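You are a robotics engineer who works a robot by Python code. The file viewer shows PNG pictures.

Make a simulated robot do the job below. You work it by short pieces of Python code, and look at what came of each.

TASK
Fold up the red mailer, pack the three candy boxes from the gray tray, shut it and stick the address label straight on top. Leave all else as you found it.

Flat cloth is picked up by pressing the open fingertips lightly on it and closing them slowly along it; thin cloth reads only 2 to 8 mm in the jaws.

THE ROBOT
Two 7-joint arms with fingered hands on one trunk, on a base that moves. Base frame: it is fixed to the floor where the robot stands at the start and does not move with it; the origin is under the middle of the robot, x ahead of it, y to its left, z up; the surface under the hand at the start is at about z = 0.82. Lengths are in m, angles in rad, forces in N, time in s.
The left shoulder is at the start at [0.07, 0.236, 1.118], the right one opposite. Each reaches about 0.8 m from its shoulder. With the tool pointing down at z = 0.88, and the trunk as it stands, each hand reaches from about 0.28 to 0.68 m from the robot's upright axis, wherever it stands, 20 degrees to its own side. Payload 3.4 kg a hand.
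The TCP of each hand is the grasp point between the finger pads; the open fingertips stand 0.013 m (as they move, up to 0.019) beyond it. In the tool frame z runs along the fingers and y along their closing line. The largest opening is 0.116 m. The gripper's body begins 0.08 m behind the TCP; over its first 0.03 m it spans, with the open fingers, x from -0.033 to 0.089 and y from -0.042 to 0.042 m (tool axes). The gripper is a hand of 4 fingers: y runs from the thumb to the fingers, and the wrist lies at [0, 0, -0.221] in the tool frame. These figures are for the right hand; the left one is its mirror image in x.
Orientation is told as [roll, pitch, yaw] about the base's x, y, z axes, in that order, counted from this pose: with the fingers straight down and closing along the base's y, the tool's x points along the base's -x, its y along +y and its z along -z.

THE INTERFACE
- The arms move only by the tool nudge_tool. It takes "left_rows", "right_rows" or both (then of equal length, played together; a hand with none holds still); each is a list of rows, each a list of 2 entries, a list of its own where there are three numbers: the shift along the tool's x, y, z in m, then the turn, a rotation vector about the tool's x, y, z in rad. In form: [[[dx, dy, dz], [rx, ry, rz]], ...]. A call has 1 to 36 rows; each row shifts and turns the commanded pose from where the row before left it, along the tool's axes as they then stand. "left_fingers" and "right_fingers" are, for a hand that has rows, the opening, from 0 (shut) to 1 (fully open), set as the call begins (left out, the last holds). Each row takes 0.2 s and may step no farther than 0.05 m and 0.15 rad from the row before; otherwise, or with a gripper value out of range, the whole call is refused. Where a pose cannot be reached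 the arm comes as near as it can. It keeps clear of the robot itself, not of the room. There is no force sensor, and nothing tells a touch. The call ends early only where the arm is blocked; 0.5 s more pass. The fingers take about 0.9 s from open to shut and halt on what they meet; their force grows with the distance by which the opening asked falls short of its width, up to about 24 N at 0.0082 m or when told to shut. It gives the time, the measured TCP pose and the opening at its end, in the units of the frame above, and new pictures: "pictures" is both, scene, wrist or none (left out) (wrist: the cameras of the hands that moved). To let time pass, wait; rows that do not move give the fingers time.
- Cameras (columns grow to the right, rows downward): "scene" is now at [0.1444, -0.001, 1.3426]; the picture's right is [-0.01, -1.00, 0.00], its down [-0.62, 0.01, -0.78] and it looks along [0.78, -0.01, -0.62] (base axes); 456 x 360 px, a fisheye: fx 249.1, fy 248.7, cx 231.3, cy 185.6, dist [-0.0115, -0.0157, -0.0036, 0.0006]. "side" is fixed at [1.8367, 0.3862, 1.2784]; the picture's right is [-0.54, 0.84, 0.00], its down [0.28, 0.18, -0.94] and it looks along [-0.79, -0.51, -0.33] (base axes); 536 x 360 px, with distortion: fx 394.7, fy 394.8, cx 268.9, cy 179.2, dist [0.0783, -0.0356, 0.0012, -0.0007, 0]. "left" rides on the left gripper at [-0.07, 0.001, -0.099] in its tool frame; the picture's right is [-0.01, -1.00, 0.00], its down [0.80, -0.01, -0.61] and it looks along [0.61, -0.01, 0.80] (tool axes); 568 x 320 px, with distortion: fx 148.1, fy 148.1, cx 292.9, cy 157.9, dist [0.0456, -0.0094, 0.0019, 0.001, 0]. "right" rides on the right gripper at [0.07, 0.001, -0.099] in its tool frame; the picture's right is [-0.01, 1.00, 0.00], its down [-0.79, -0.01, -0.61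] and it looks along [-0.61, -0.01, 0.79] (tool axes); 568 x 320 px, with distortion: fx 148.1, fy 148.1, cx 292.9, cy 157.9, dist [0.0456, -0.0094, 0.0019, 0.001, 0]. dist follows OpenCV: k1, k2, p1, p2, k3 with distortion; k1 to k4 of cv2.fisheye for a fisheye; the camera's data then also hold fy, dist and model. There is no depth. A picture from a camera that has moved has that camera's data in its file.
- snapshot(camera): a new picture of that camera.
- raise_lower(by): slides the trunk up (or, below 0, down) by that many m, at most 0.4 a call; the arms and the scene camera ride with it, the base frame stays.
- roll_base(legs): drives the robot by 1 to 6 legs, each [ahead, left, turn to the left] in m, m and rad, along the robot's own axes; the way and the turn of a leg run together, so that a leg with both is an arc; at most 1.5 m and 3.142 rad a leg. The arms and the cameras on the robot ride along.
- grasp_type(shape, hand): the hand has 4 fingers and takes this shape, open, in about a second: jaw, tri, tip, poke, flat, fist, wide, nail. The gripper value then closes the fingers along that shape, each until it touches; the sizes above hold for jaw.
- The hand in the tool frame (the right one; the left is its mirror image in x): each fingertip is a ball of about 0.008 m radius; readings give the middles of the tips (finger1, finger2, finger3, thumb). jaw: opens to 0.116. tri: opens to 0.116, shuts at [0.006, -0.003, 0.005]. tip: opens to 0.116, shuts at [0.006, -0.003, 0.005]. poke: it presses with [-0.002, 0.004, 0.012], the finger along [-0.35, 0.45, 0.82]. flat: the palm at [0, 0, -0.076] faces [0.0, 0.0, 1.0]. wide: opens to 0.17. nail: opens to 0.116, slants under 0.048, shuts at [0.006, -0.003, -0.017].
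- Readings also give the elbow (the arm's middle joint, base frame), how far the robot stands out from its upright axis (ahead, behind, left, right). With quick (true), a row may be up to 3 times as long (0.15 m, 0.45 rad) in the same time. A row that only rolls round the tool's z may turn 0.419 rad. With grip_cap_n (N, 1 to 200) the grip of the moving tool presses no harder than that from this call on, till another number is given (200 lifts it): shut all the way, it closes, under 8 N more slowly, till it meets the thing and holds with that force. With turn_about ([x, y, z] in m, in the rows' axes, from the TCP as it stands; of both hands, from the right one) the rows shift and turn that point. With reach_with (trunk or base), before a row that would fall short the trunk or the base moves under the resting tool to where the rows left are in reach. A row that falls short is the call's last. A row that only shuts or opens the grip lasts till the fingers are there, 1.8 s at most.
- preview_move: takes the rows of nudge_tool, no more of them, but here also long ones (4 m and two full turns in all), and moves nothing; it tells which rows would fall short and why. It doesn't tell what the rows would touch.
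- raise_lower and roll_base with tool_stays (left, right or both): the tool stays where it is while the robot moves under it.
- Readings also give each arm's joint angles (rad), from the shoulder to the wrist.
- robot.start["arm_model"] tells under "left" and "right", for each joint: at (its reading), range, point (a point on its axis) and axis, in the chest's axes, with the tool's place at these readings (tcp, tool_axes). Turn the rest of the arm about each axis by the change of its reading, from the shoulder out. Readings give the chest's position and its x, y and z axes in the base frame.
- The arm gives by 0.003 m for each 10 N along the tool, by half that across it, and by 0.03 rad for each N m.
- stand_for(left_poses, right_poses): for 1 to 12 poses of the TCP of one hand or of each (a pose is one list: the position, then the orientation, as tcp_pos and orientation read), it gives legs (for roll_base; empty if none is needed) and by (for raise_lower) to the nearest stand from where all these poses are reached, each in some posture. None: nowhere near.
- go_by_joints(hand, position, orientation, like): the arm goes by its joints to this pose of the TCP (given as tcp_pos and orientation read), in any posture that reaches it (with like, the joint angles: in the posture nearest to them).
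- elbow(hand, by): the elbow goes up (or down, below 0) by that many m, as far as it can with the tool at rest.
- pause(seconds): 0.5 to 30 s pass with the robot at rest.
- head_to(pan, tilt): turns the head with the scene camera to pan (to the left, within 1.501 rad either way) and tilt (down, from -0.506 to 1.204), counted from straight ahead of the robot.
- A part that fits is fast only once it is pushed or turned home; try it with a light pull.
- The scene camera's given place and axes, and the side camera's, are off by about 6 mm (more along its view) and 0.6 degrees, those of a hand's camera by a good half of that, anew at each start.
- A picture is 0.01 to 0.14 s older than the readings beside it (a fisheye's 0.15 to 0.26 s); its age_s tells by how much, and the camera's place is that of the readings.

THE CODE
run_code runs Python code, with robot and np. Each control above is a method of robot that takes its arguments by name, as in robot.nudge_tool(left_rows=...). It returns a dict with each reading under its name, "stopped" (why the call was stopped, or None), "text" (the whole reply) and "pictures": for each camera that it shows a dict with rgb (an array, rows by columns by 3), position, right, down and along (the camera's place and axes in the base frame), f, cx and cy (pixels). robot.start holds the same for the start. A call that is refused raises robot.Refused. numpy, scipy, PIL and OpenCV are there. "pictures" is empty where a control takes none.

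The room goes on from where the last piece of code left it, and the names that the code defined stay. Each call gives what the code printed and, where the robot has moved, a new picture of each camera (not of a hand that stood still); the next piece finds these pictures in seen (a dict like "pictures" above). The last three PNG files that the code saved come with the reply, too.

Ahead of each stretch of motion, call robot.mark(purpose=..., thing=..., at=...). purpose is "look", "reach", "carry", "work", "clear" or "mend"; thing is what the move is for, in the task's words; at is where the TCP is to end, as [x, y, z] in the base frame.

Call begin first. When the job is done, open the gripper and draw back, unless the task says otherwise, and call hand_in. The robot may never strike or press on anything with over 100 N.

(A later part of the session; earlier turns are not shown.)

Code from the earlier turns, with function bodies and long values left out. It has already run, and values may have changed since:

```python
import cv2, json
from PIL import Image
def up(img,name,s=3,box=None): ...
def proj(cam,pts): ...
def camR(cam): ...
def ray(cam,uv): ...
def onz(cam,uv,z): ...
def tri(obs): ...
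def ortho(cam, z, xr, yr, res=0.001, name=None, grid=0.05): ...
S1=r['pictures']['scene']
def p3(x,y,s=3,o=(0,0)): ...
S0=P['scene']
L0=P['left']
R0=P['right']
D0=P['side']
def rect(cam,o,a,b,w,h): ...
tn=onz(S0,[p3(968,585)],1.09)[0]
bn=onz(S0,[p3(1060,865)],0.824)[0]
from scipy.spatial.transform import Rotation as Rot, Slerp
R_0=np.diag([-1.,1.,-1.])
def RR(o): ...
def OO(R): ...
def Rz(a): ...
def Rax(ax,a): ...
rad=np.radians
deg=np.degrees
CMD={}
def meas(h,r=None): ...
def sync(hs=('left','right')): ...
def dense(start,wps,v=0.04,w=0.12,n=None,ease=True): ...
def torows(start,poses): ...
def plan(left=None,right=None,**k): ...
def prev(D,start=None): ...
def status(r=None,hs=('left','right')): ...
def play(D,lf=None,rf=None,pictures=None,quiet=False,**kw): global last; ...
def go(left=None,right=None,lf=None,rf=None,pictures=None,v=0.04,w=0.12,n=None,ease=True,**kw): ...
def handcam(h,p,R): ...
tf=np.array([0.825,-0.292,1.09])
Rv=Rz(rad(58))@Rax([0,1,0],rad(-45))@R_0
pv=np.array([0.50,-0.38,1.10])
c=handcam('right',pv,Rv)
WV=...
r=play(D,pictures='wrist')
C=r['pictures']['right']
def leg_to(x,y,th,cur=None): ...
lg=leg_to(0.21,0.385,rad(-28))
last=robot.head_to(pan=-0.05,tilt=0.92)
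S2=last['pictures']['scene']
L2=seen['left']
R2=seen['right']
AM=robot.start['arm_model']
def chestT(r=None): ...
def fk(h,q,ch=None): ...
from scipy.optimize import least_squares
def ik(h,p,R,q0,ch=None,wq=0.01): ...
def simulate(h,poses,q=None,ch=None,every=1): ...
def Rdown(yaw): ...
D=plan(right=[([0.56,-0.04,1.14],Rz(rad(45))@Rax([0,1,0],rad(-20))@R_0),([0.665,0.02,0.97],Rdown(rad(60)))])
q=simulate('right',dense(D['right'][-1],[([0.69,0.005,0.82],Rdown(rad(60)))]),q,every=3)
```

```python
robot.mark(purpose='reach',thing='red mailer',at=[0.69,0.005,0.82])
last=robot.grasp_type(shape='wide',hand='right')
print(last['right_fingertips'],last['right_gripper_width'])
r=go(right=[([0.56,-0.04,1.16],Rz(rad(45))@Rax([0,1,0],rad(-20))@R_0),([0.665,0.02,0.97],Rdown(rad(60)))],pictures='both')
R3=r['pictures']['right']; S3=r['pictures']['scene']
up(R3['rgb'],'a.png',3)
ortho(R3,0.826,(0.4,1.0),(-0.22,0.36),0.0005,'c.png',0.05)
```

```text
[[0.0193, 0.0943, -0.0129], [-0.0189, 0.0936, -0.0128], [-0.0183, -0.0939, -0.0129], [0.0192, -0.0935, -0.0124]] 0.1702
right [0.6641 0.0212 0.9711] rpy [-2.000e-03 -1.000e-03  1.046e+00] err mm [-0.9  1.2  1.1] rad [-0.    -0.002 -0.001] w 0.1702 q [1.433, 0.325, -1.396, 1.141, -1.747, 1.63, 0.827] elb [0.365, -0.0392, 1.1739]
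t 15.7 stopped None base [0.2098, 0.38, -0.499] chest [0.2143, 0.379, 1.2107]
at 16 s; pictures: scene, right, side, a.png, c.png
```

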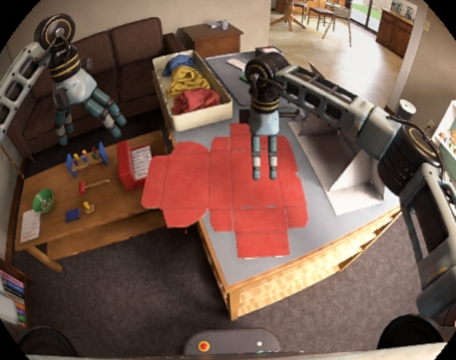

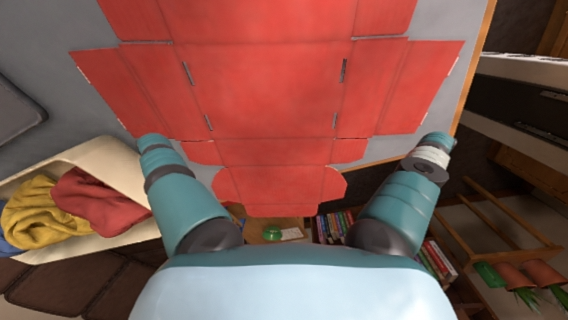

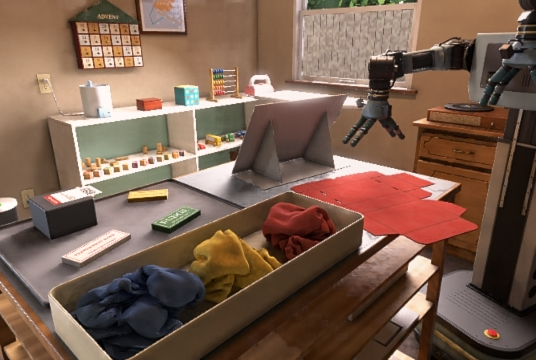

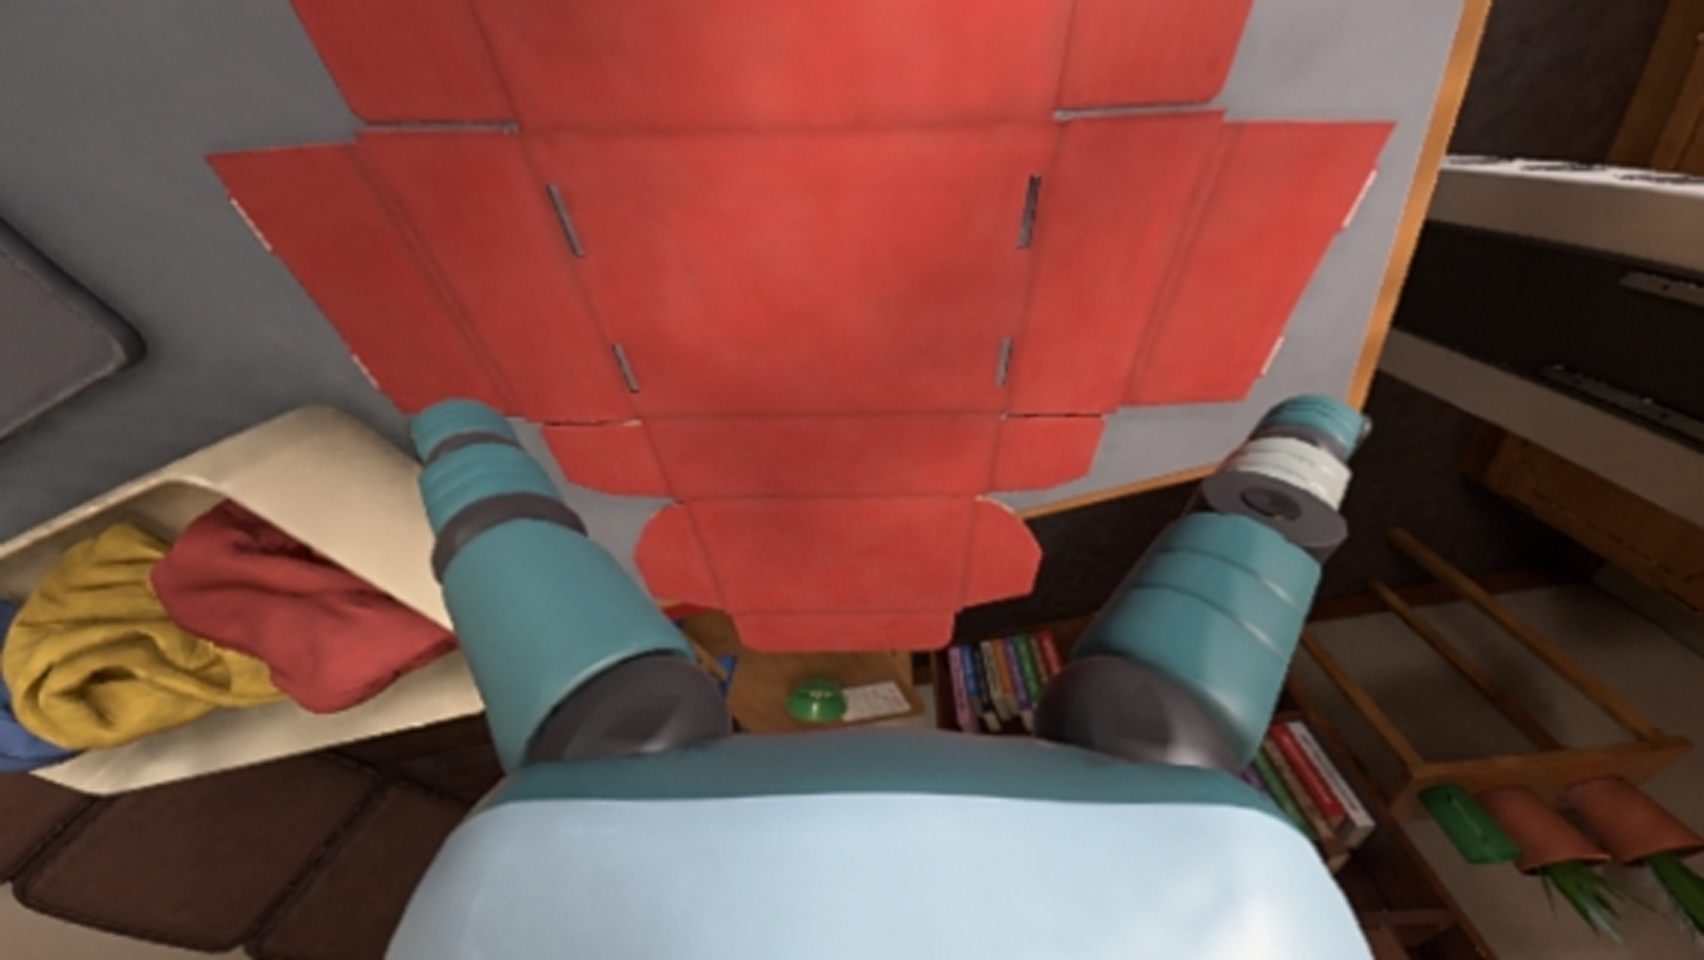

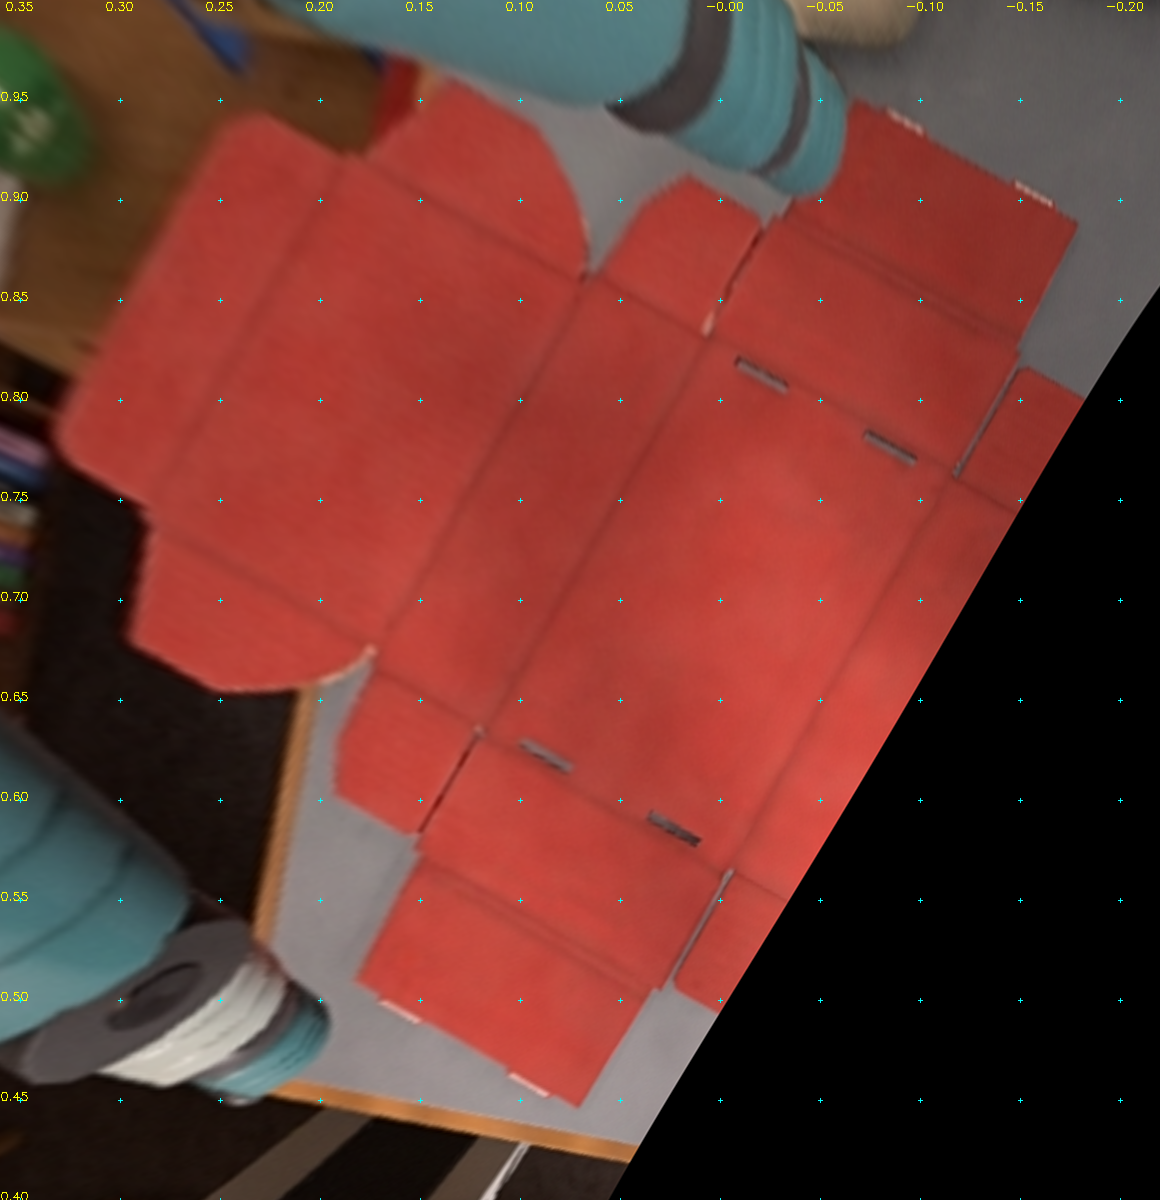

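```python
def redness(rgb):
    f=rgb.astype(np.float32); return (f[...,0]-0.5*(f[...,1]+f[...,2]))/(f.sum(-1)+30)*2
def patch(cam,c,z,half=0.03,res=0.0005):
    g=np.arange(-half,half+1e-9,res); X,Y=np.meshgrid(c[0]+g,c[1]+g,indexing='ij')
    uv=proj(cam,np.stack([X,Y,np.full_like(X,z)],-1)).astype(np.float32)
    H,W=cam['rgb'].shape[:2]; ok=(uv[...,0]>1)&(uv[...,0]<W-2)&(uv[...,1]>1)&(uv[...,1]<H-2)
    im=cv2.remap(cam['rgb'],uv[...,0],uv[...,1],cv2.INTER_CUBIC)
    m=np.clip((redness(im)-0.08)/0.4,0,1)
    return cv2.GaussianBlur(m,(0,0),3),ok
def oc(px,py): return np.array([1.0-py*0.0005,0.36-px*0.0005])
feat={'nfR':oc(580,1107),'nfL':oc(356,979),'nnotchF':oc(665,990),'nnotchB':oc(416,845),'earNB':oc(335,793),'VN':oc(373,655),'dustN':oc(129,639),'tuckN':oc(58,440),'ffR':oc(1078,225),'ffL':oc(852,98),'fnotchF':oc(1020,360),'fnotchB':oc(775,218),'earFB':oc(690,174),'VF':oc(590,268),'earNF':oc(748,1042),'earFF':oc(1108,412),'notch':oc(950,730)}
views={'S0':('scene',S0),'S1':('scene',S1),'S2':('scene',S2),'L0':('left',L0),'L2':('left',L2),'R0':('right',R0),'R2':('right',R2),'R3':('right',R3),'D0':('side',D0)}
OBS=[]
for k,c in feat.items():
    T,_=patch(S2,c,0.826,0.02)
    s=k+': '
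    for vn,(cn,cam) in views.items():
        z=0.826 if cn!='side' else 0.834
        I,ok=patch(cam,c,z,0.04)
        m=cv2.matchTemplate(I,T,cv2.TM_CCOEFF_NORMED); _,mx,_,loc=cv2.minMaxLoc(m)
        if mx>0.95 and ok[loc[1]+10:loc[1]+71,loc[0]+10:loc[0]+71].all() and 0<loc[0]<80 and 0<loc[1]<80:
            d=(np.array([loc[1],loc[0]])-40)*0.0005
            OBS.append((k,vn,proj(cam,np.r_[c+d,z]))); s+='%s(%.1f,%.1f) '%(vn,d[0]*1e3,d[1]*1e3)
    print(s)
```

```text
nfR: S0(-2.5,-2.0) S1(1.5,-4.5) S2(0.0,0.0) L0(10.0,-3.0) L2(12.5,-4.5) R0(2.0,-9.5) R3(8.0,-1.5) D0(-5.0,-15.5) 
nfL: S0(-2.0,-2.0) S1(2.0,-3.5) S2(0.0,0.0) L0(11.0,-2.5) R0(2.0,-10.5) R2(4.5,-1.0) R3(7.0,-4.0) D0(-1.5,-15.0) 
nnotchF: S0(-2.5,-1.5) S1(2.0,-4.5) S2(0.0,0.0) L0(11.0,-3.5) L2(11.0,-4.0) R3(6.5,-0.5) D0(-0.5,-16.0) 
nnotchB: S0(-2.5,-2.0) S1(2.0,-3.5) S2(0.0,0.0) L0(12.0,-4.0) L2(10.5,-7.0) R0(-1.0,-9.5) R2(4.0,-2.0) R3(6.0,-4.5) D0(-0.5,-13.0) 
earNB: S0(-3.0,-3.0) S1(2.5,-4.0) S2(0.0,0.0) L2(11.5,-7.0) R0(-1.0,-13.5) R2(4.5,-3.0) R3(6.0,-6.0) D0(-1.0,-15.0) 
VN: S0(-2.0,-1.5) S1(3.5,-2.5) S2(0.0,0.0) L2(11.0,-7.0) R2(-0.5,-1.0) R3(4.0,-5.5) D0(-2.5,-9.5) 
dustN: S2(0.0,0.0) R2(5.0,-3.0) R3(2.0,-13.5) 
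tuckN: 
ffR: S0(-1.5,-0.5) S2(0.0,0.0) R3(-6.0,4.5) 
ffL: S0(-0.5,0.0) S1(11.5,-5.5) S2(0.0,0.0) 
fnotchF: S0(-1.0,-1.5) S1(7.0,-6.0) S2(0.0,0.0) R0(-14.0,-7.0) R3(-3.0,3.5) 
fnotchB: S0(-1.5,-2.0) S1(9.0,-5.5) S2(0.0,0.0) 
earFB: S0(-0.5,-0.5) S1(10.0,-3.5) S2(0.0,0.0) R2(-1.0,0.0) R3(-3.5,-1.5) 
VF: S0(0.5,-2.5) S1(9.5,-4.5) S2(0.0,0.0) R2(5.0,-4.5) R3(0.0,-5.0) 
earNF: S0(-2.5,-1.5) S1(1.0,-4.5) S2(0.0,0.0) L0(10.5,-4.0) L2(10.0,-5.5) 
earFF: S0(0.5,0.0) S2(0.0,0.0) R0(-12.0,-1.5) D0(1.0,-11.5) 
notch: S0(-2.5,0.0) S1(3.5,-4.5) S2(0.0,0.0) L2(3.5,-5.5) R0(-7.5,-4.0) D0(-2.0,-13.0)
at 16 s; pictures: none, as the robot has not moved
```

```python
MOUNT={k:np.zeros(6) for k in ('scene','side','left','right')}
def corr(cam,m):
    R=camR(cam); c=dict(cam); c['position']=cam['position']+R@m[:3]; R2=R@Rot.from_rotvec(m[3:]).as_matrix()
    c['right'],c['down'],c['along']=R2.T; return c
fk_=[k for k in feat if sum(o[0]==k for o in OBS)>=3 and k not in('dustN',)]
vn_=list(views); cn_=list(MOUNT)
def unpack(x):
    M={c:x[6*i:6*i+6] for i,c in enumerate(cn_)}; o=24
    V={v:x[o+6*i:o+6*i+6] for i,v in enumerate(vn_)}; o+=6*len(vn_)
    F={k:x[o+2*i:o+2*i+2] for i,k in enumerate(fk_)}
    return M,V,F,x[-1]
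def res(x):
    M,V,F,z=unpack(x); out=[]
    cams={v:corr(views[v][1],M[views[v][0]]+V[v]) for v in vn_}
    for k,v,uv in OBS:
        if k in F: out+=list((proj(cams[v],np.r_[F[k],z])-uv)/0.3)
    for c in cn_:
        s=1 if c in('scene','side') else 0.55
        out+=list(M[c]/np.array([.003,.003,.005,.006,.006,.006])/s)
    for v in vn_: out+=list(V[v]/np.array([.0008]*3+[.0015]*3)*(1 if v!='D0' else 100))
    return np.array(out)
x0=np.r_[np.zeros(24+6*len(vn_)),np.concatenate([feat[k] for k in fk_]),0.824]
s=least_squares(res,x0,loss='soft_l1',f_scale=2,x_scale=0.001)
M,V,F,z=unpack(s.x)
cov=np.linalg.inv(s.jac.T@s.jac)
print('z',z,np.sqrt(cov[-1,-1]),'rms',np.sqrt(np.mean(s.fun**2)))
for c in M: print(c,(M[c][:3]*1000).round(1),deg(M[c][3:]).round(2)); MOUNT[c]=M[c]
for v in V: print(v,(V[v][:3]*1000).round(1),deg(V[v][3:]).round(2))
print({k:F[k].round(4).tolist() for k in F})
def cc(name,cam): return corr(cam,MOUNT[name])
R3c=corr(R3,M['right']+V['R3']); S2c=corr(S2,M['scene']+V['S2'])
def orthoF(cam,o,a,b,ar,br,res=0.0005,name=None,grid=0.02):
    # picture right = a, up = b
    As=np.arange(ar[0],ar[1],res); Bs=np.arange(br[1],br[0],-res); A,B=np.meshgrid(As,Bs)
    uv=proj(cam,np.array(o)+A[...,None]*np.array(a)+B[...,None]*np.array(b)).astype(np.float32)
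    im=cv2.remap(cam['rgb'],uv[...,0],uv[...,1],cv2.INTER_CUBIC).copy()
    if grid:
        for x in np.arange(np.ceil(ar[0]/grid)*grid,ar[1],grid):
            c=int(round((x-ar[0])/res)); cv2.putText(im,'%d'%round(x*1000),(c-12,10),0,0.35,(255,255,0),1)
            for y in np.arange(np.ceil(br[0]/grid)*grid,br[1],grid):
                r_=int(round((br[1]-y)/res)); cv2.drawMarker(im,(c,r_),(0,255,255),0,3,1)
        for y in np.arange(np.ceil(br[0]/grid)*grid,br[1],grid):
            cv2.putText(im,'%d'%round(y*1000),(0,int(round((br[1]-y)/res))+4),0,0.35,(255,255,0),1)
    if name: Image.fromarray(im).save(name)
    return im
c0=np.mean([F[k] for k in('nfR','nfL','ffR','ffL')],0); d=F['ffR']+F['ffL']-F['nfR']-F['nfL']; a0=np.arctan2(d[1],d[0]); print(c0,deg(a0))
uu=np.array([np.cos(a0),np.sin(a0),0]); vv=np.array([-np.sin(a0),np.cos(a0),0])
_=orthoF(R3c,np.r_[c0,z],uu,vv,(-0.28,0.28),(-0.16,0.36),0.0004,'a.png')
_=orthoF(S2c,np.r_[c0,z],uu,vv,(-0.28,0.28),(-0.16,0.36),0.0004,'b.png')
```

```text
z 0.8234850420438985 0.0015703275483801874 rms 0.7722471547738972
scene [ 4.  -1.9  4.2] [-0.06 -0.19  0.45]
side [-0.7  2.6  2.1] [-0.38  0.44  0.26]
left [-1.2  2.7  6.2] [-0.41  0.13 -0.09]
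right [ 0.9 -0.5 -5.2] [-0.12 -0.15 -0.18]
S0 [0.  0.1 0.1] [-0.03  0.03  0.02]
S1 [0.2 0.1 0.2] [0.01 0.   0.05]
S2 [ 0.  -0.3 -0.2] [ 0.02 -0.04 -0.05]
L0 [ 0.2 -0.   0.9] [-0.02 -0.04  0.02]
L2 [-0.5  0.5 -0.5] [-0.04  0.07 -0.04]
R0 [ 0.6  0.2 -0.1] [-0.03  0.02 -0.02]
R2 [-0.3  0.  -0.1] [-0.   -0.03 -0.01]
R3 [-0.1 -0.3 -0.1] [ 0.01 -0.01  0.  ]
D0 [-0.  0.  0.] [-0.  0.  0.]
{'nfR': [0.449, 0.0677], 'nfL': [0.5135, 0.18], 'nnotchF': [0.5074, 0.0253], 'nnotchB': [0.5806, 0.1495], 'earNB': [0.6071, 0.1892], 'VN': [0.6756, 0.1712], 'ffR': [0.8879, -0.1815], 'ffL': [0.9533, -0.0691], 'fnotchF': [0.821, -0.1526], 'fnotchB': [0.8934, -0.0314], 'earFB': [0.9163, 0.0123], 'VF': [0.8714, 0.0603], 'earNF': [0.4812, -0.0167], 'earFF': [0.7949, -0.1952], 'notch': [0.6344, -0.1159]}
[ 0.70091576 -0.00073743] -29.552854176115126
at 16 s; pictures: a.png, b.png
```

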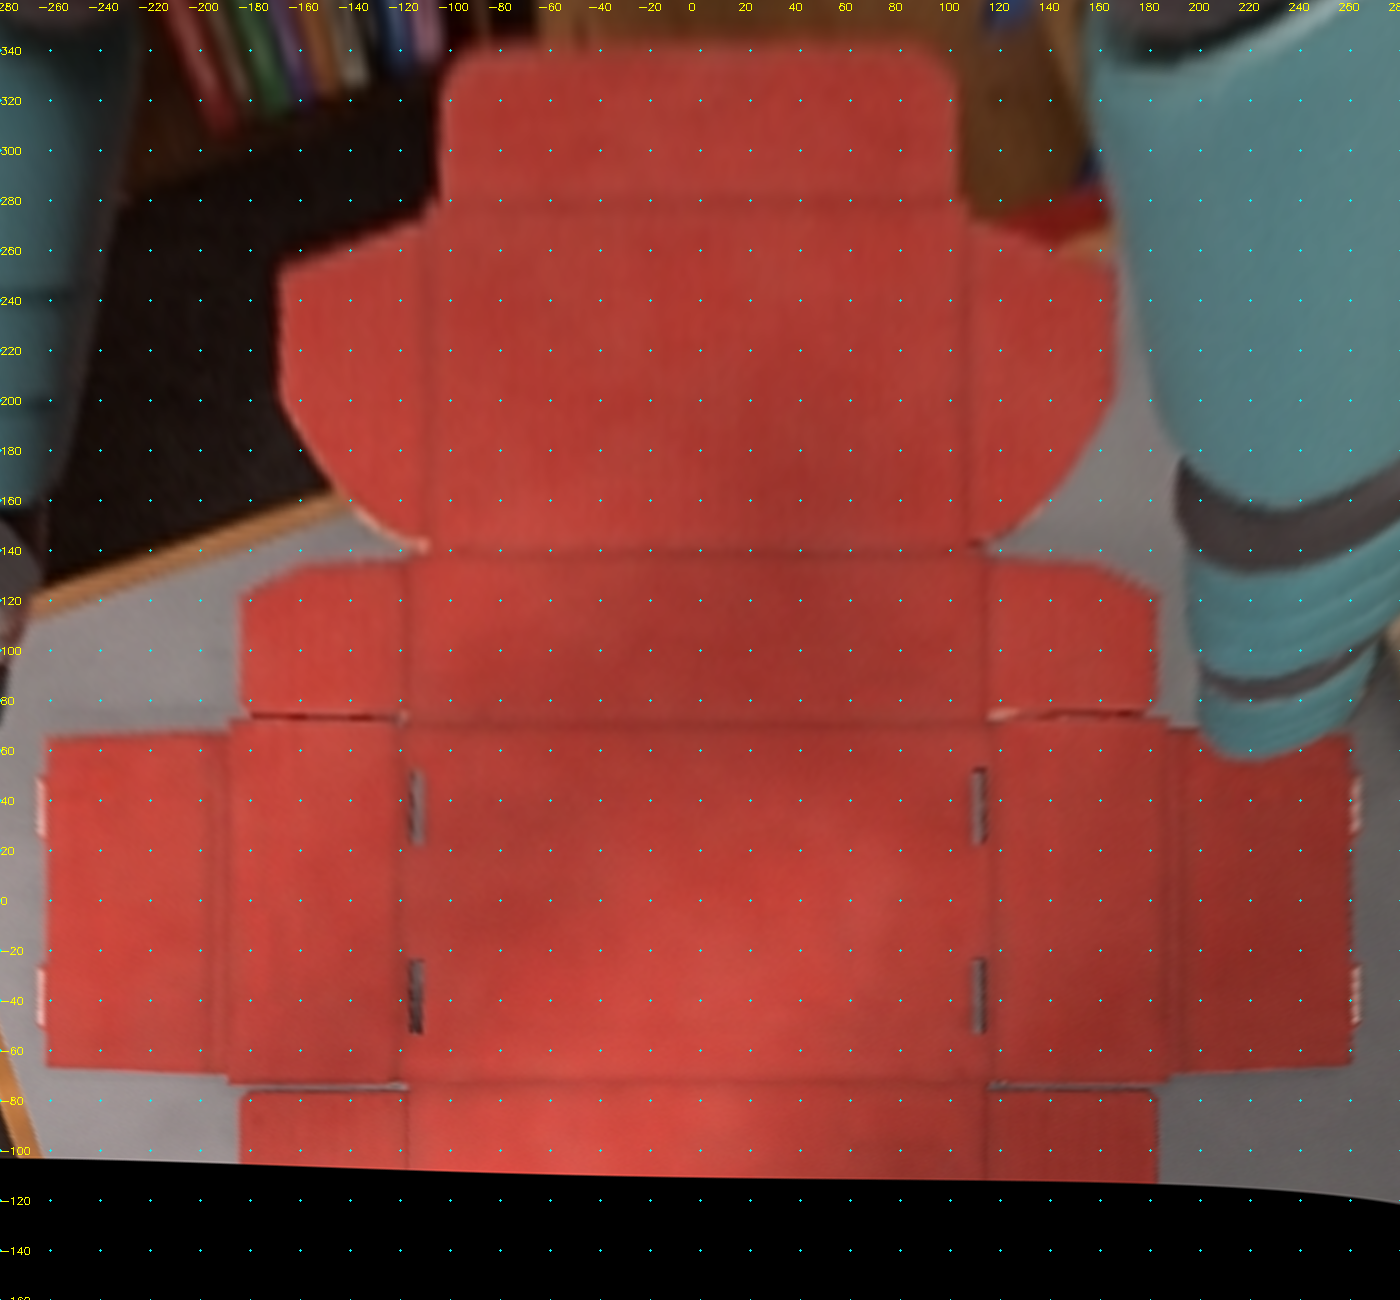

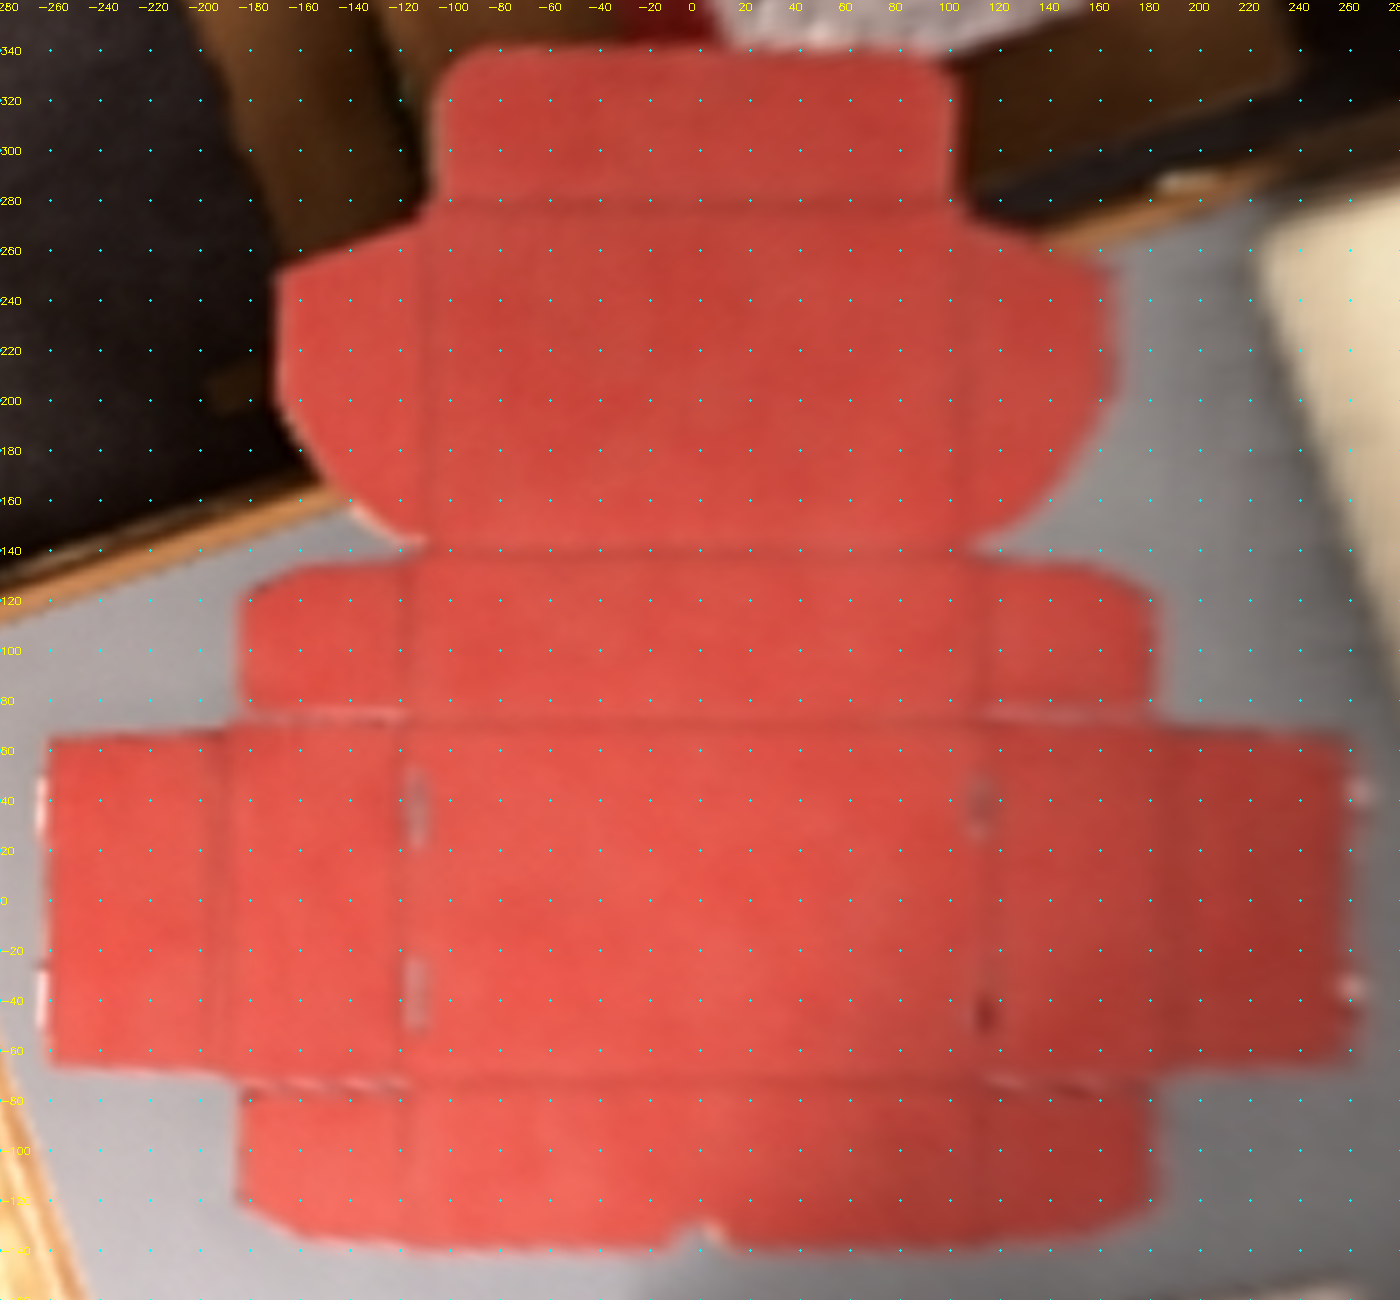

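```python
ZT=0.8235
c0=c0-0.001*uu[:2]
def tips(h,r=None):
    r=r or last; p,R=meas(h,r); return p+np.array(r[h+'_fingertips'])@R.T
pp=np.r_[c0-0.010*uu[:2],0.816]; Rp=Rdown(a0+np.pi/2)
robot.mark(purpose='reach',thing='red mailer',at=pp.tolist())
D=plan(right=[(pp+[0,0,0.02],Rp)]); D['right']+=[(pp+[0,0,z_],Rp) for z_ in (0.011,0.005,0.0)]
r=play(D,pictures='both')
print(r['right_fingertips'],r['right_gripper_width']); print(tips('right').round(4))
R4=r['pictures']['right']
_=orthoF(cc('right',R4),np.r_[c0,ZT],uu,vv,(-0.28,0.28),(-0.16,0.36),0.0004,'a.png')
```

```text
right [0.6924 0.0051 0.8156] rpy [-0.002  0.003  1.055] err mm [ 1.1  0.4 -0.4] rad [-0.004 -0.     0.   ] w 0.1702 q [1.234, 0.009, -1.475, 0.476, -1.813, 1.311, 0.503] elb [0.3979, 0.0407, 1.1178]
t 17.9 stopped None base [0.2098, 0.38, -0.499] chest [0.2134, 0.3807, 1.211]
[[0.0193, 0.0953, -0.0141], [-0.0189, 0.0959, -0.0129], [-0.0185, -0.095, -0.0139], [0.0191, -0.0948, -0.0141]] 0.1702
[[ 0.6     0.0354  0.8296]
 [ 0.6183  0.0689  0.8283]
 [ 0.7842 -0.0256  0.8296]
 [ 0.7654 -0.0582  0.8299]]
at 18 s; pictures: scene, right, side, a.png
```

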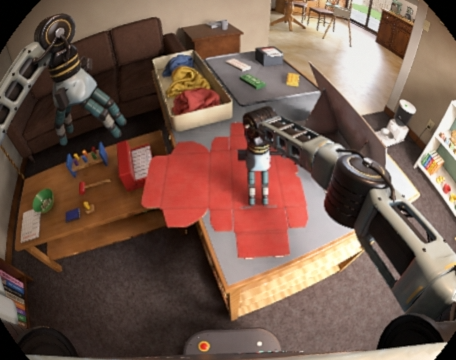

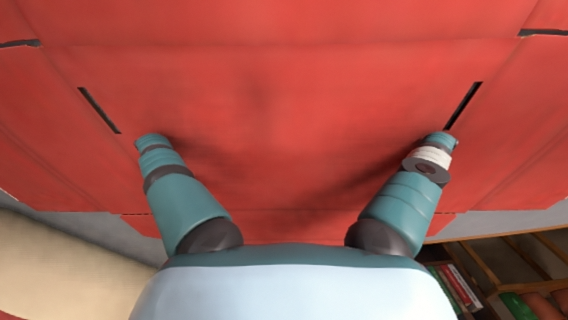

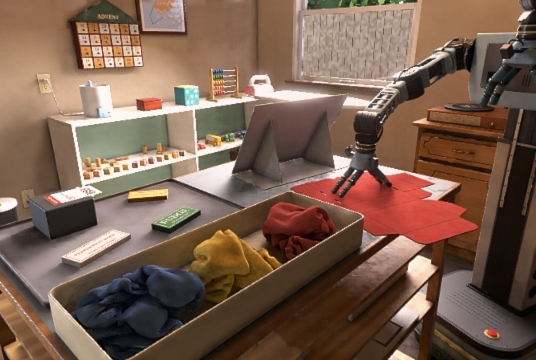

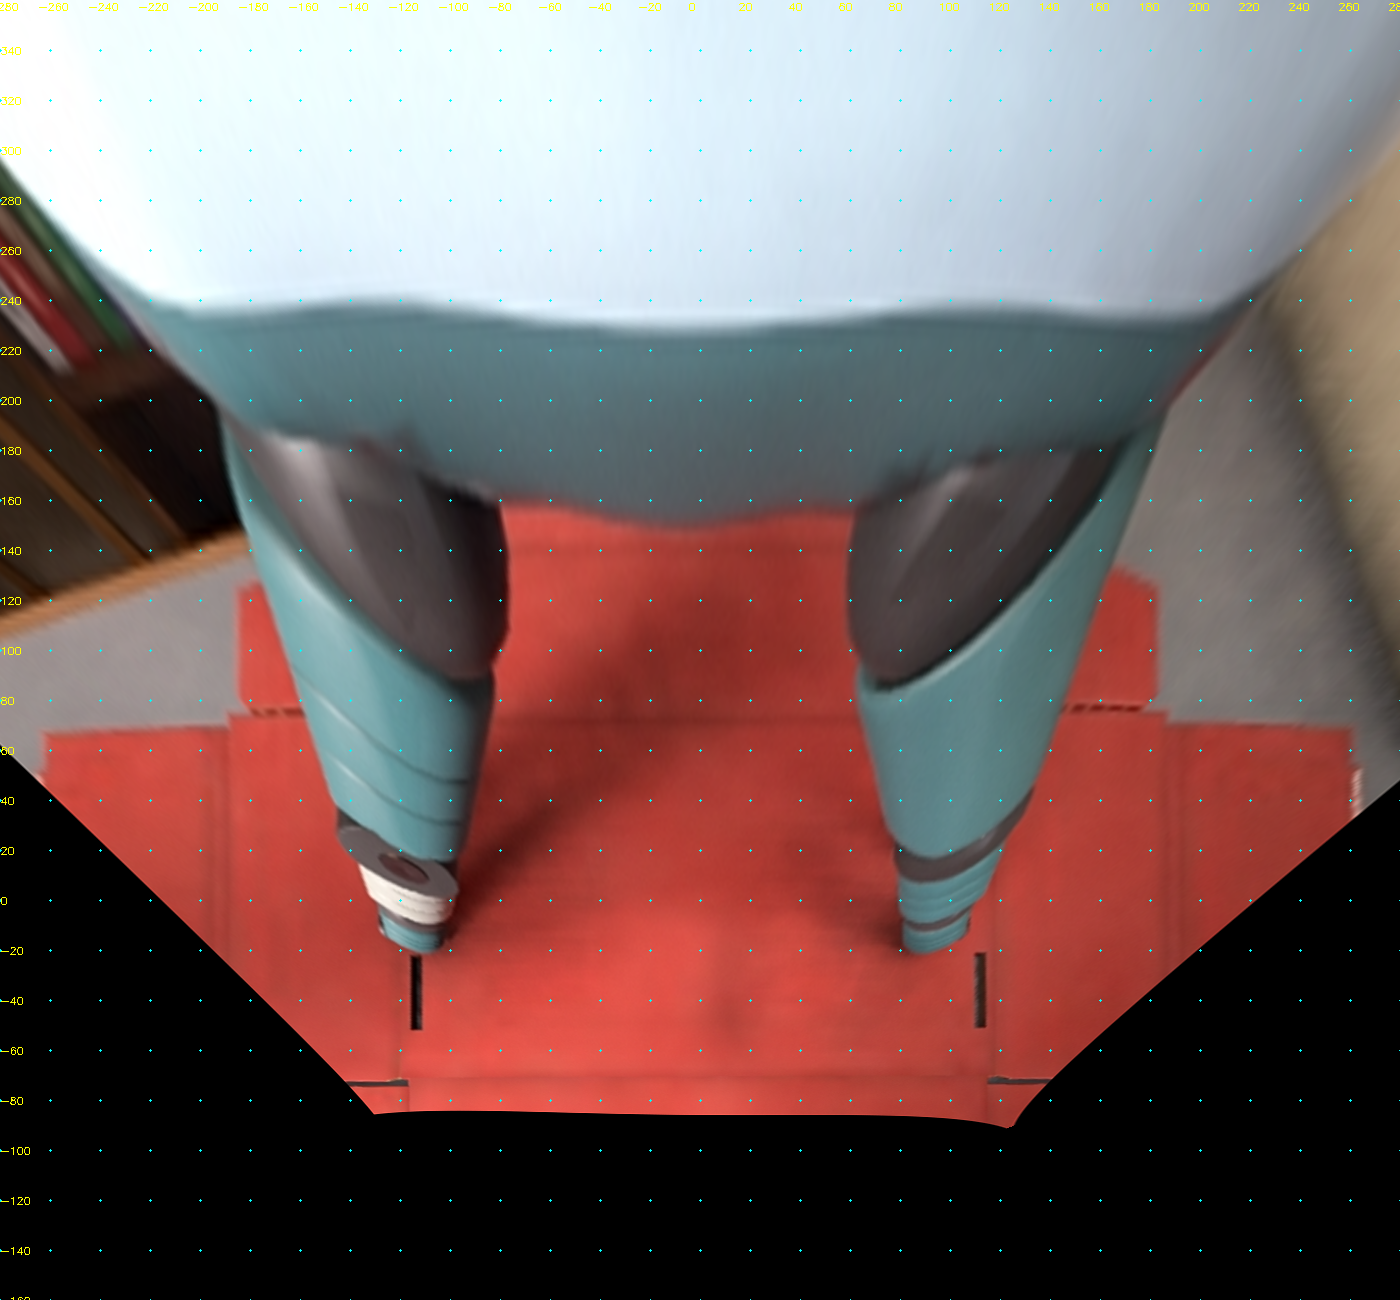

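```python
ZT=0.822
up3=np.array([0,0,1.])
def unit(v): v=np.array(v,float); return v/np.linalg.norm(v)
def Rfrom(h,f,camdir):
    z=unit(f); c=unit(np.array(camdir,float)-z*(z@np.array(camdir,float))); x=c if h=='right' else -c
    return np.stack([x,np.cross(z,x),z],1)
class Fr:
    def __init__(s,c,a,z=None):
        s.c=np.array([c[0],c[1],ZT if z is None else z]); s.a=a; s.R=Rz(a); s.u,s.v=s.R[:,0],s.R[:,1]
    def p(s,u,v=None,w=None):
        if v is not None: u=[u,v,w]
        return s.c+np.array(u,float)@s.R.T
    def d(s,u,v=None,w=None):
        if v is not None: u=[u,v,w]
        return np.array(u,float)@s.R.T
    def inv(s,p): return (np.array(p)-s.c)@s.R
B0=Fr(c0,a0); B1=Fr([0.60,0.135],a0)
def fdir(B,az,el): return B.d(np.cos(rad(az))*np.cos(rad(el)),np.sin(rad(az))*np.cos(rad(el)),np.sin(rad(el)))
RL1=Rfrom('left',fdir(B1,-68,20),B1.u)
RLm=Rfrom('left',fdir(B1,-75,-35),B1.u)
WL=[(B1.p(-0.16,0.24,0.16),RLm),(B1.p(-0.225,0.215,0.03),Rfrom('left',fdir(B1,-70,5),B1.u)),(B1.p(-0.215,0.19,-0.05),RL1)]
WR=[(B1.p(-0.010,0,0.8145-ZT),Rp)]
D=plan(left=WL,right=WR); print(len(D['left'])); prev(D)
q=simulate('left',D['left'],every=3)
q=simulate('left',dense(D['left'][-1],[(B1.p(-0.085,0.122,-0.03),RL1),(B1.p(-0.085,0.11,0.035),Rfrom('left',fdir(B1,-68,10),B1.u)),(B1.p(-0.085,0.065,0.05),Rfrom('left',fdir(B1,-68,0),B1.u))]),q,every=2)
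qr=simulate('right',D['right'],every=5)
```

```text
18
left hand would fall short: row 14 (row 14: joint 7 at its end (1 is at the shoulder); short by 0.006 m and 0.035 rad; another posture of the arm reaches the last pose; with reach_with the robot looks for a place from which the rows are in reach)
left fingertips at the last pose, as now bent (base frame): [[0.512, 0.377, 0.708], [0.475, 0.384, 0.713], [0.498, 0.426, 0.836], [0.536, 0.419, 0.831]]
right fingertips at the last pose, as now bent (base frame): [[0.5, 0.171, 0.827], [0.518, 0.204, 0.827], [0.684, 0.11, 0.828], [0.665, 0.077, 0.828]]
0 [0.762 0.372 1.123] q [ 1.55  0.88 -1.11  1.62 -1.53  1.97 -0.82] elb [0.649 0.633 1.215] wr [0.766 0.384 1.344] e 0.0000 0.000
3 [0.678 0.397 1.071] q [ 1.29  1.37 -1.04  2.12 -1.25  1.48 -0.77] elb [0.58  0.75  1.199] wr [0.702 0.481 1.275] e 0.0000 0.000
6 [0.61  0.416 1.016] q [ 1.17  1.83 -1.32  2.39 -0.97  0.91 -1.19] elb [0.483 0.812 1.23 ] wr [0.649 0.562 1.178] e 0.0000 0.000
9 [0.561 0.426 0.959] q [ 1.22  1.92 -1.88  2.36 -0.53  0.7  -1.95] elb [0.453 0.822 1.222] wr [0.609 0.617 1.061] e 0.0000 0.000
12 [0.523 0.432 0.901] q [ 1.33  1.66 -2.46  2.08  0.17  0.87 -2.81] elb [0.506 0.802 1.187] wr [0.569 0.646 0.932] e 0.0000 0.000
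15 [0.508 0.428 0.825] q [ 0.18  1.14 -1.51  1.51  0.36  1.32 -2.98] elb [0.521 0.75  1.068] wr [0.542 0.642 0.784] e 0.0000 0.000
17 [0.507 0.406 0.772] q [ 0.17  0.75 -1.51  0.99  0.37  1.61 -2.89] elb [0.498 0.683 0.991] wr [0.534 0.613 0.696] e 0.0000 0.000
0 [0.523 0.385 0.772] q [ 0.21  0.72 -1.5   0.97  0.37  1.58 -2.85] elb [0.504 0.671 0.987] wr [0.55  0.591 0.697] e 0.0000 0.000
2 [0.571 0.315 0.779] q [ 0.35  0.58 -1.48  0.86  0.39  1.5  -2.74] elb [0.52  0.627 0.978] wr [0.598 0.521 0.703] e 0.0000 0.000
4 [0.586 0.281 0.796] q [ 0.4   0.6  -1.47  0.96  0.39  1.38 -2.72] elb [0.533 0.624 0.985] wr [0.614 0.489 0.724] e 0.0000 0.000
6 [0.578 0.269 0.861] q [ 0.45  0.95 -1.45  1.6   0.4   0.9  -2.81] elb [0.556 0.697 1.044] wr [0.607 0.486 0.829] e 0.0000 0.000
8 [0.558 0.233 0.872] q [ 0.48  0.97 -1.43  1.8   0.41  0.58 -2.88] elb [0.56  0.699 1.05 ] wr [0.587 0.453 0.872] e 0.0000 0.000
0 [0.688 0.009 0.816] q [ 1.23  0.05 -1.48  0.55 -1.81  1.32  0.53] elb [0.395 0.031 1.119] wr [0.688 0.009 1.037] e 0.0000 0.000
5 [0.659 0.048 0.816] q [ 1.2   0.22 -1.51  0.98 -1.86  1.35  0.8 ] elb [ 0.369 -0.009  1.11 ] wr [0.659 0.048 1.037] e 0.0000 0.000
10 [0.63  0.088 0.815] q [ 1.18  0.29 -1.54  1.24 -1.9   1.37  0.99] elb [ 0.354 -0.024  1.105] wr [0.63  0.088 1.036] e 0.0000 0.000
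15 [0.6   0.128 0.815] q [ 1.16  0.32 -1.56  1.43 -1.95  1.4   1.16] elb [ 0.346 -0.029  1.099] wr [0.6   0.128 1.036] e 0.0000 0.000
17 [0.591 0.14  0.814] q [ 1.15  0.33 -1.57  1.48 -1.96  1.4   1.21] elb [ 0.345 -0.029  1.097] wr [0.591 0.14  1.036] e 0.0000 0.000
at 18 s; pictures: scene, side
```

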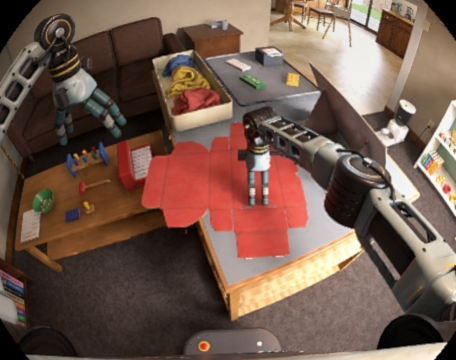

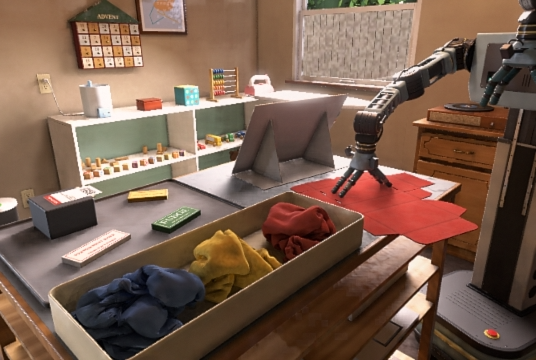

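```python
RL1=Rfrom('left',fdir(B1,-68,20),-B1.u)
WL=[(B1.p(-0.13,0.25,0.17),Rfrom('left',fdir(B1,-75,-40),-B1.v*0.9+B1.u*0.3+up3*0.6)),(B1.p(-0.225,0.215,0.05),Rfrom('left',fdir(B1,-70,-5),-B1.u+0.5*up3)),(B1.p(-0.215,0.19,-0.05),RL1)]
D=plan(left=WL,right=WR,w=0.14,v=0.045); print(len(D['left'])); prev(D)
q=simulate('left',D['left'],every=3)
for p,R in D['left'][::2]:
    print(B1.inv(p).round(3), 'cam',B1.inv(p+R@[-0.075,0,-0.099]).round(3))
q=simulate('left',dense(D['left'][-1],[(B1.p(-0.085,0.122,-0.03),RL1),(B1.p(-0.085,0.11,0.035),Rfrom('left',fdir(B1,-68,10),-B1.u)),(B1.p(-0.085,0.065,0.05),Rfrom('left',fdir(B1,-68,0),-B1.u))]),q,every=2)
```

```text
25
left hand would fall short: row 15, 16, 17, 18, 19, 20, 21, 22, 23, 24, 25 (row 15: joint 2, 3, 7 at its end (1 is at the shoulder); short by 0.018 m and 0.14 rad; another posture of the arm reaches the last pose; with reach_with the robot looks for a place from which the rows are in reach)
left fingertips at the last pose, as now bent (base frame): [[0.498, 0.426, 0.836], [0.536, 0.419, 0.831], [0.512, 0.377, 0.709], [0.475, 0.384, 0.713]]
right fingertips at the last pose, as now bent (base frame): [[0.499, 0.17, 0.827], [0.518, 0.203, 0.827], [0.683, 0.11, 0.827], [0.664, 0.077, 0.827]]
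0 [0.769 0.37  1.125] q [ 1.56  0.86 -1.12  1.6  -1.56  1.97 -0.88] elb [0.65  0.629 1.217] wr [0.766 0.378 1.346] e 0.0000 0.000
3 [0.718 0.387 1.087] q [ 1.36  1.23 -1.03  2.05 -1.46  1.61 -1.14] elb [0.606 0.72  1.197] wr [0.706 0.45  1.299] e 0.0000 0.000
6 [0.671 0.401 1.049] q [ 1.21  1.6  -1.1   2.3  -1.29  1.14 -1.63] elb [0.533 0.787 1.213] wr [0.669 0.516 1.238] e 0.0000 0.000
9 [0.629 0.413 1.01 ] q [ 1.18  1.82 -1.36  2.37 -1.01  0.83 -2.39] elb [0.484 0.812 1.228] wr [0.654 0.565 1.169] e 0.0000 0.000
12 [0.589 0.421 0.972] q [ 1.83  2.03 -2.21  2.4  -1.04  0.84 -3.  ] elb [0.425 0.825 1.165] wr [0.62  0.6   1.098] e 0.0000 0.000
15 [0.547 0.428 0.938] q [ 2.33  2.57 -2.57  2.51 -1.5   1.29 -3.  ] elb [0.336 0.767 1.037] wr [0.583 0.596 1.088] e 0.0305 0.275
18 [0.517 0.432 0.898] q [ 0.5   1.67 -1.72  2.16 -2.78 -0.8  -2.33] elb [0.514 0.799 1.203] wr [0.544 0.648 0.94 ] e 0.0000 0.000
21 [0.508 0.428 0.841] q [ 0.38  1.28 -1.74  1.72 -2.69 -1.17 -2.78] elb [0.536 0.763 1.107] wr [0.539 0.647 0.825] e 0.0000 0.000
24 [0.507 0.406 0.772] q [ 0.25  0.75 -1.67  0.99 -2.67 -1.64 -2.94] elb [0.509 0.676 0.993] wr [0.534 0.613 0.696] e 0.0000 0.000
[0.031 0.288 0.303] cam [0.103 0.288 0.404]
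[-0.004  0.281  0.278] cam [0.053 0.278 0.388]
[-0.038  0.274  0.252] cam [0.003 0.272 0.369]
[-0.069  0.267  0.227] cam [-0.044  0.271  0.348]
[-0.099  0.259  0.201] cam [-0.087  0.272  0.324]
[-0.125  0.252  0.175] cam [-0.126  0.277  0.297]
[-0.151  0.243  0.15 ] cam [-0.177  0.276  0.267]
[-0.178  0.233  0.127] cam [-0.23   0.274  0.232]
[-0.202  0.224  0.103] cam [-0.276  0.274  0.19 ]
[-0.219  0.218  0.076] cam [-0.308  0.277  0.139]
[-0.225  0.214  0.041] cam [-0.324  0.282  0.076]
[-0.221  0.203 -0.007] cam [-0.327  0.269 -0.006]
[-0.215  0.19  -0.05 ] cam [-0.32   0.252 -0.074]
0 [0.523 0.385 0.772] q [ 0.29  0.71 -1.66  0.97 -2.66 -1.61 -2.9 ] elb [0.515 0.665 0.99 ] wr [0.55  0.591 0.697] e 0.0000 0.000
2 [0.571 0.315 0.779] q [ 0.41  0.59 -1.63  0.86 -2.64 -1.52 -2.78] elb [0.53  0.622 0.983] wr [0.598 0.521 0.703] e 0.0000 0.000
4 [0.586 0.281 0.796] q [ 0.48  0.6  -1.62  0.96 -2.63 -1.4  -2.77] elb [0.543 0.619 0.991] wr [0.614 0.489 0.724] e 0.0000 0.000
6 [0.578 0.269 0.861] q [ 0.57  0.95 -1.61  1.6  -2.62 -0.93 -2.88] elb [0.569 0.69  1.052] wr [0.607 0.486 0.829] e 0.0000 0.000
8 [0.558 0.233 0.872] q [ 0.6   0.97 -1.57  1.8  -2.59 -0.6  -2.98] elb [0.573 0.693 1.06 ] wr [0.587 0.453 0.872] e 0.0000 0.000
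at 18 s; pictures: scene, side
```

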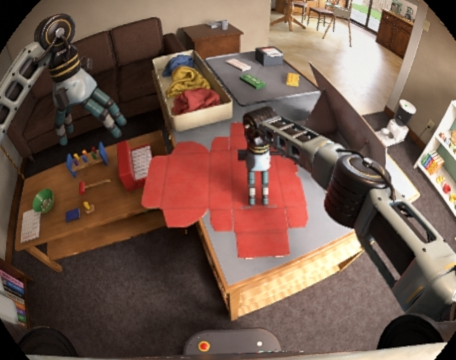

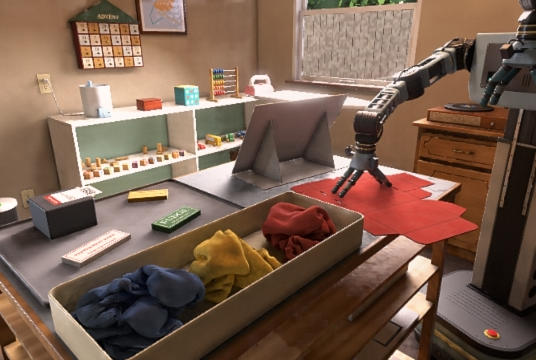

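```python
RL1=Rfrom('left',fdir(B1,-70,15),-up3)
def slerpR(A,B,t): return A@Rot.from_rotvec(Rot.from_matrix(A.T@B).as_rotvec()*t).as_matrix()
Rs=CMD['left'][1]
WL=[(B1.p(-0.14,0.25,0.17),slerpR(Rs,RL1,0.5)),(B1.p(-0.235,0.21,0.05),slerpR(Rs,RL1,0.85)),(B1.p(-0.22,0.18,-0.06),RL1)]
D=plan(left=WL,right=WR,w=0.14,v=0.045); print(len(D['left'])); prev(D)
q=simulate('left',D['left'],every=3)
for p,R in D['left'][::2]:
    print(B1.inv(p).round(3), 'cam',B1.inv(p+R@[-0.075,0,-0.099]).round(3))
q=simulate('left',dense(D['left'][-1],[(B1.p(-0.085,0.122,-0.04),RL1),(B1.p(-0.085,0.11,0.02),Rfrom('left',fdir(B1,-70,10),-up3)),(B1.p(-0.085,0.07,0.035),Rfrom('left',fdir(B1,-70,-35),-up3))]),q,every=2)
```

```text
19
every row is in reach
left fingertips at the last pose, as now bent (base frame): [[0.43, 0.401, 0.743], [0.432, 0.411, 0.78], [0.562, 0.389, 0.78], [0.56, 0.379, 0.744]]
right fingertips at the last pose, as now bent (base frame): [[0.5, 0.171, 0.827], [0.519, 0.204, 0.827], [0.684, 0.11, 0.828], [0.665, 0.077, 0.828]]
0 [0.767 0.371 1.125] q [ 1.56  0.84 -1.13  1.54 -1.53  2.01 -0.81] elb [0.652 0.622 1.217] wr [0.779 0.377 1.346] e 0.0000 0.000
3 [0.705 0.394 1.081] q [ 1.35  1.08 -1.06  1.74 -1.21  1.83 -0.58] elb [0.626 0.687 1.188] wr [0.777 0.441 1.285] e 0.0000 0.000
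6 [0.647 0.412 1.034] q [ 1.12  1.37 -1.1   1.92 -0.92  1.52 -0.56] elb [0.578 0.75  1.183] wr [0.761 0.507 1.198] e 0.0000 0.000
9 [0.592 0.423 0.984] q [ 0.9   1.57 -1.27  2.02 -0.6   1.22 -0.77] elb [0.539 0.784 1.196] wr [0.723 0.565 1.092] e 0.0000 0.000
12 [0.531 0.431 0.934] q [ 0.69  1.6  -1.52  2.03 -0.23  1.06 -1.16] elb [0.528 0.791 1.192] wr [0.65  0.611 0.979] e 0.0000 0.000
15 [0.499 0.433 0.866] q [ 0.44  1.34 -1.67  1.75  0.17  1.2  -1.5 ] elb [0.541 0.767 1.124] wr [0.581 0.638 0.85 ] e 0.0000 0.000
18 [0.497 0.4   0.762] q [ 0.24  0.79 -1.63  1.06  0.41  1.51 -1.49] elb [0.511 0.686 0.999] wr [0.533 0.611 0.705] e 0.0000 0.000
[0.029 0.288 0.303] cam [0.107 0.296 0.399]
[-0.015  0.281  0.274] cam [0.071 0.318 0.355]
[-0.057  0.273  0.244] cam [0.032 0.336 0.304]
[-0.096  0.264  0.212] cam [-0.012  0.348  0.247]
[-0.132  0.253  0.179] cam [-0.058  0.353  0.186]
[-0.168  0.239  0.145] cam [-0.11   0.347  0.125]
[-0.206  0.223  0.112] cam [-0.168  0.331  0.065]
[-0.232  0.212  0.07 ] cam [-0.216  0.313  0.   ]
[-0.232  0.202  0.008] cam [-0.24   0.288 -0.081]
[-0.22  0.18 -0.06] cam [-0.246  0.252 -0.158]
0 [0.515 0.38  0.762] q [ 0.28  0.76 -1.62  1.04  0.42  1.49 -1.45] elb [0.516 0.674 0.996] wr [0.551 0.591 0.705] e 0.0000 0.000
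2 [0.568 0.316 0.769] q [ 0.41  0.63 -1.6   0.92  0.43  1.43 -1.32] elb [0.533 0.633 0.988] wr [0.603 0.527 0.711] e 0.0000 0.000
4 [0.586 0.282 0.783] q [ 0.47  0.61 -1.59  0.96  0.43  1.35 -1.28] elb [0.544 0.622 0.992] wr [0.622 0.493 0.727] e 0.0000 0.000
6 [0.58  0.271 0.843] q [ 0.55  0.9  -1.58  1.49  0.45  0.98 -1.31] elb [0.566 0.68  1.042] wr [0.616 0.487 0.811] e 0.0000 0.000
8 [0.574 0.261 0.85 ] q [ 0.63  1.02 -1.61  1.73  0.43  0.66 -1.28] elb [0.575 0.7   1.07 ] wr [0.611 0.479 0.862] e 0.0000 0.000
10 [0.569 0.252 0.854] q [ 0.76  1.08 -1.67  1.91  0.39  0.35 -1.18] elb [0.585 0.706 1.093] wr [0.604 0.463 0.911] e 0.0000 0.000
12 [0.564 0.243 0.857] q [ 1.04  1.07 -1.88  2.05  0.38  0.07 -1.05] elb [0.606 0.694 1.121] wr [0.597 0.439 0.955] e 0.0000 0.000
14 [0.561 0.238 0.857] q [ 1.29  1.01 -2.07  2.12  0.48 -0.11 -1.02] elb [0.627 0.672 1.147] wr [0.591 0.417 0.984] e 0.0000 0.000
at 18 s; pictures: scene, side
```

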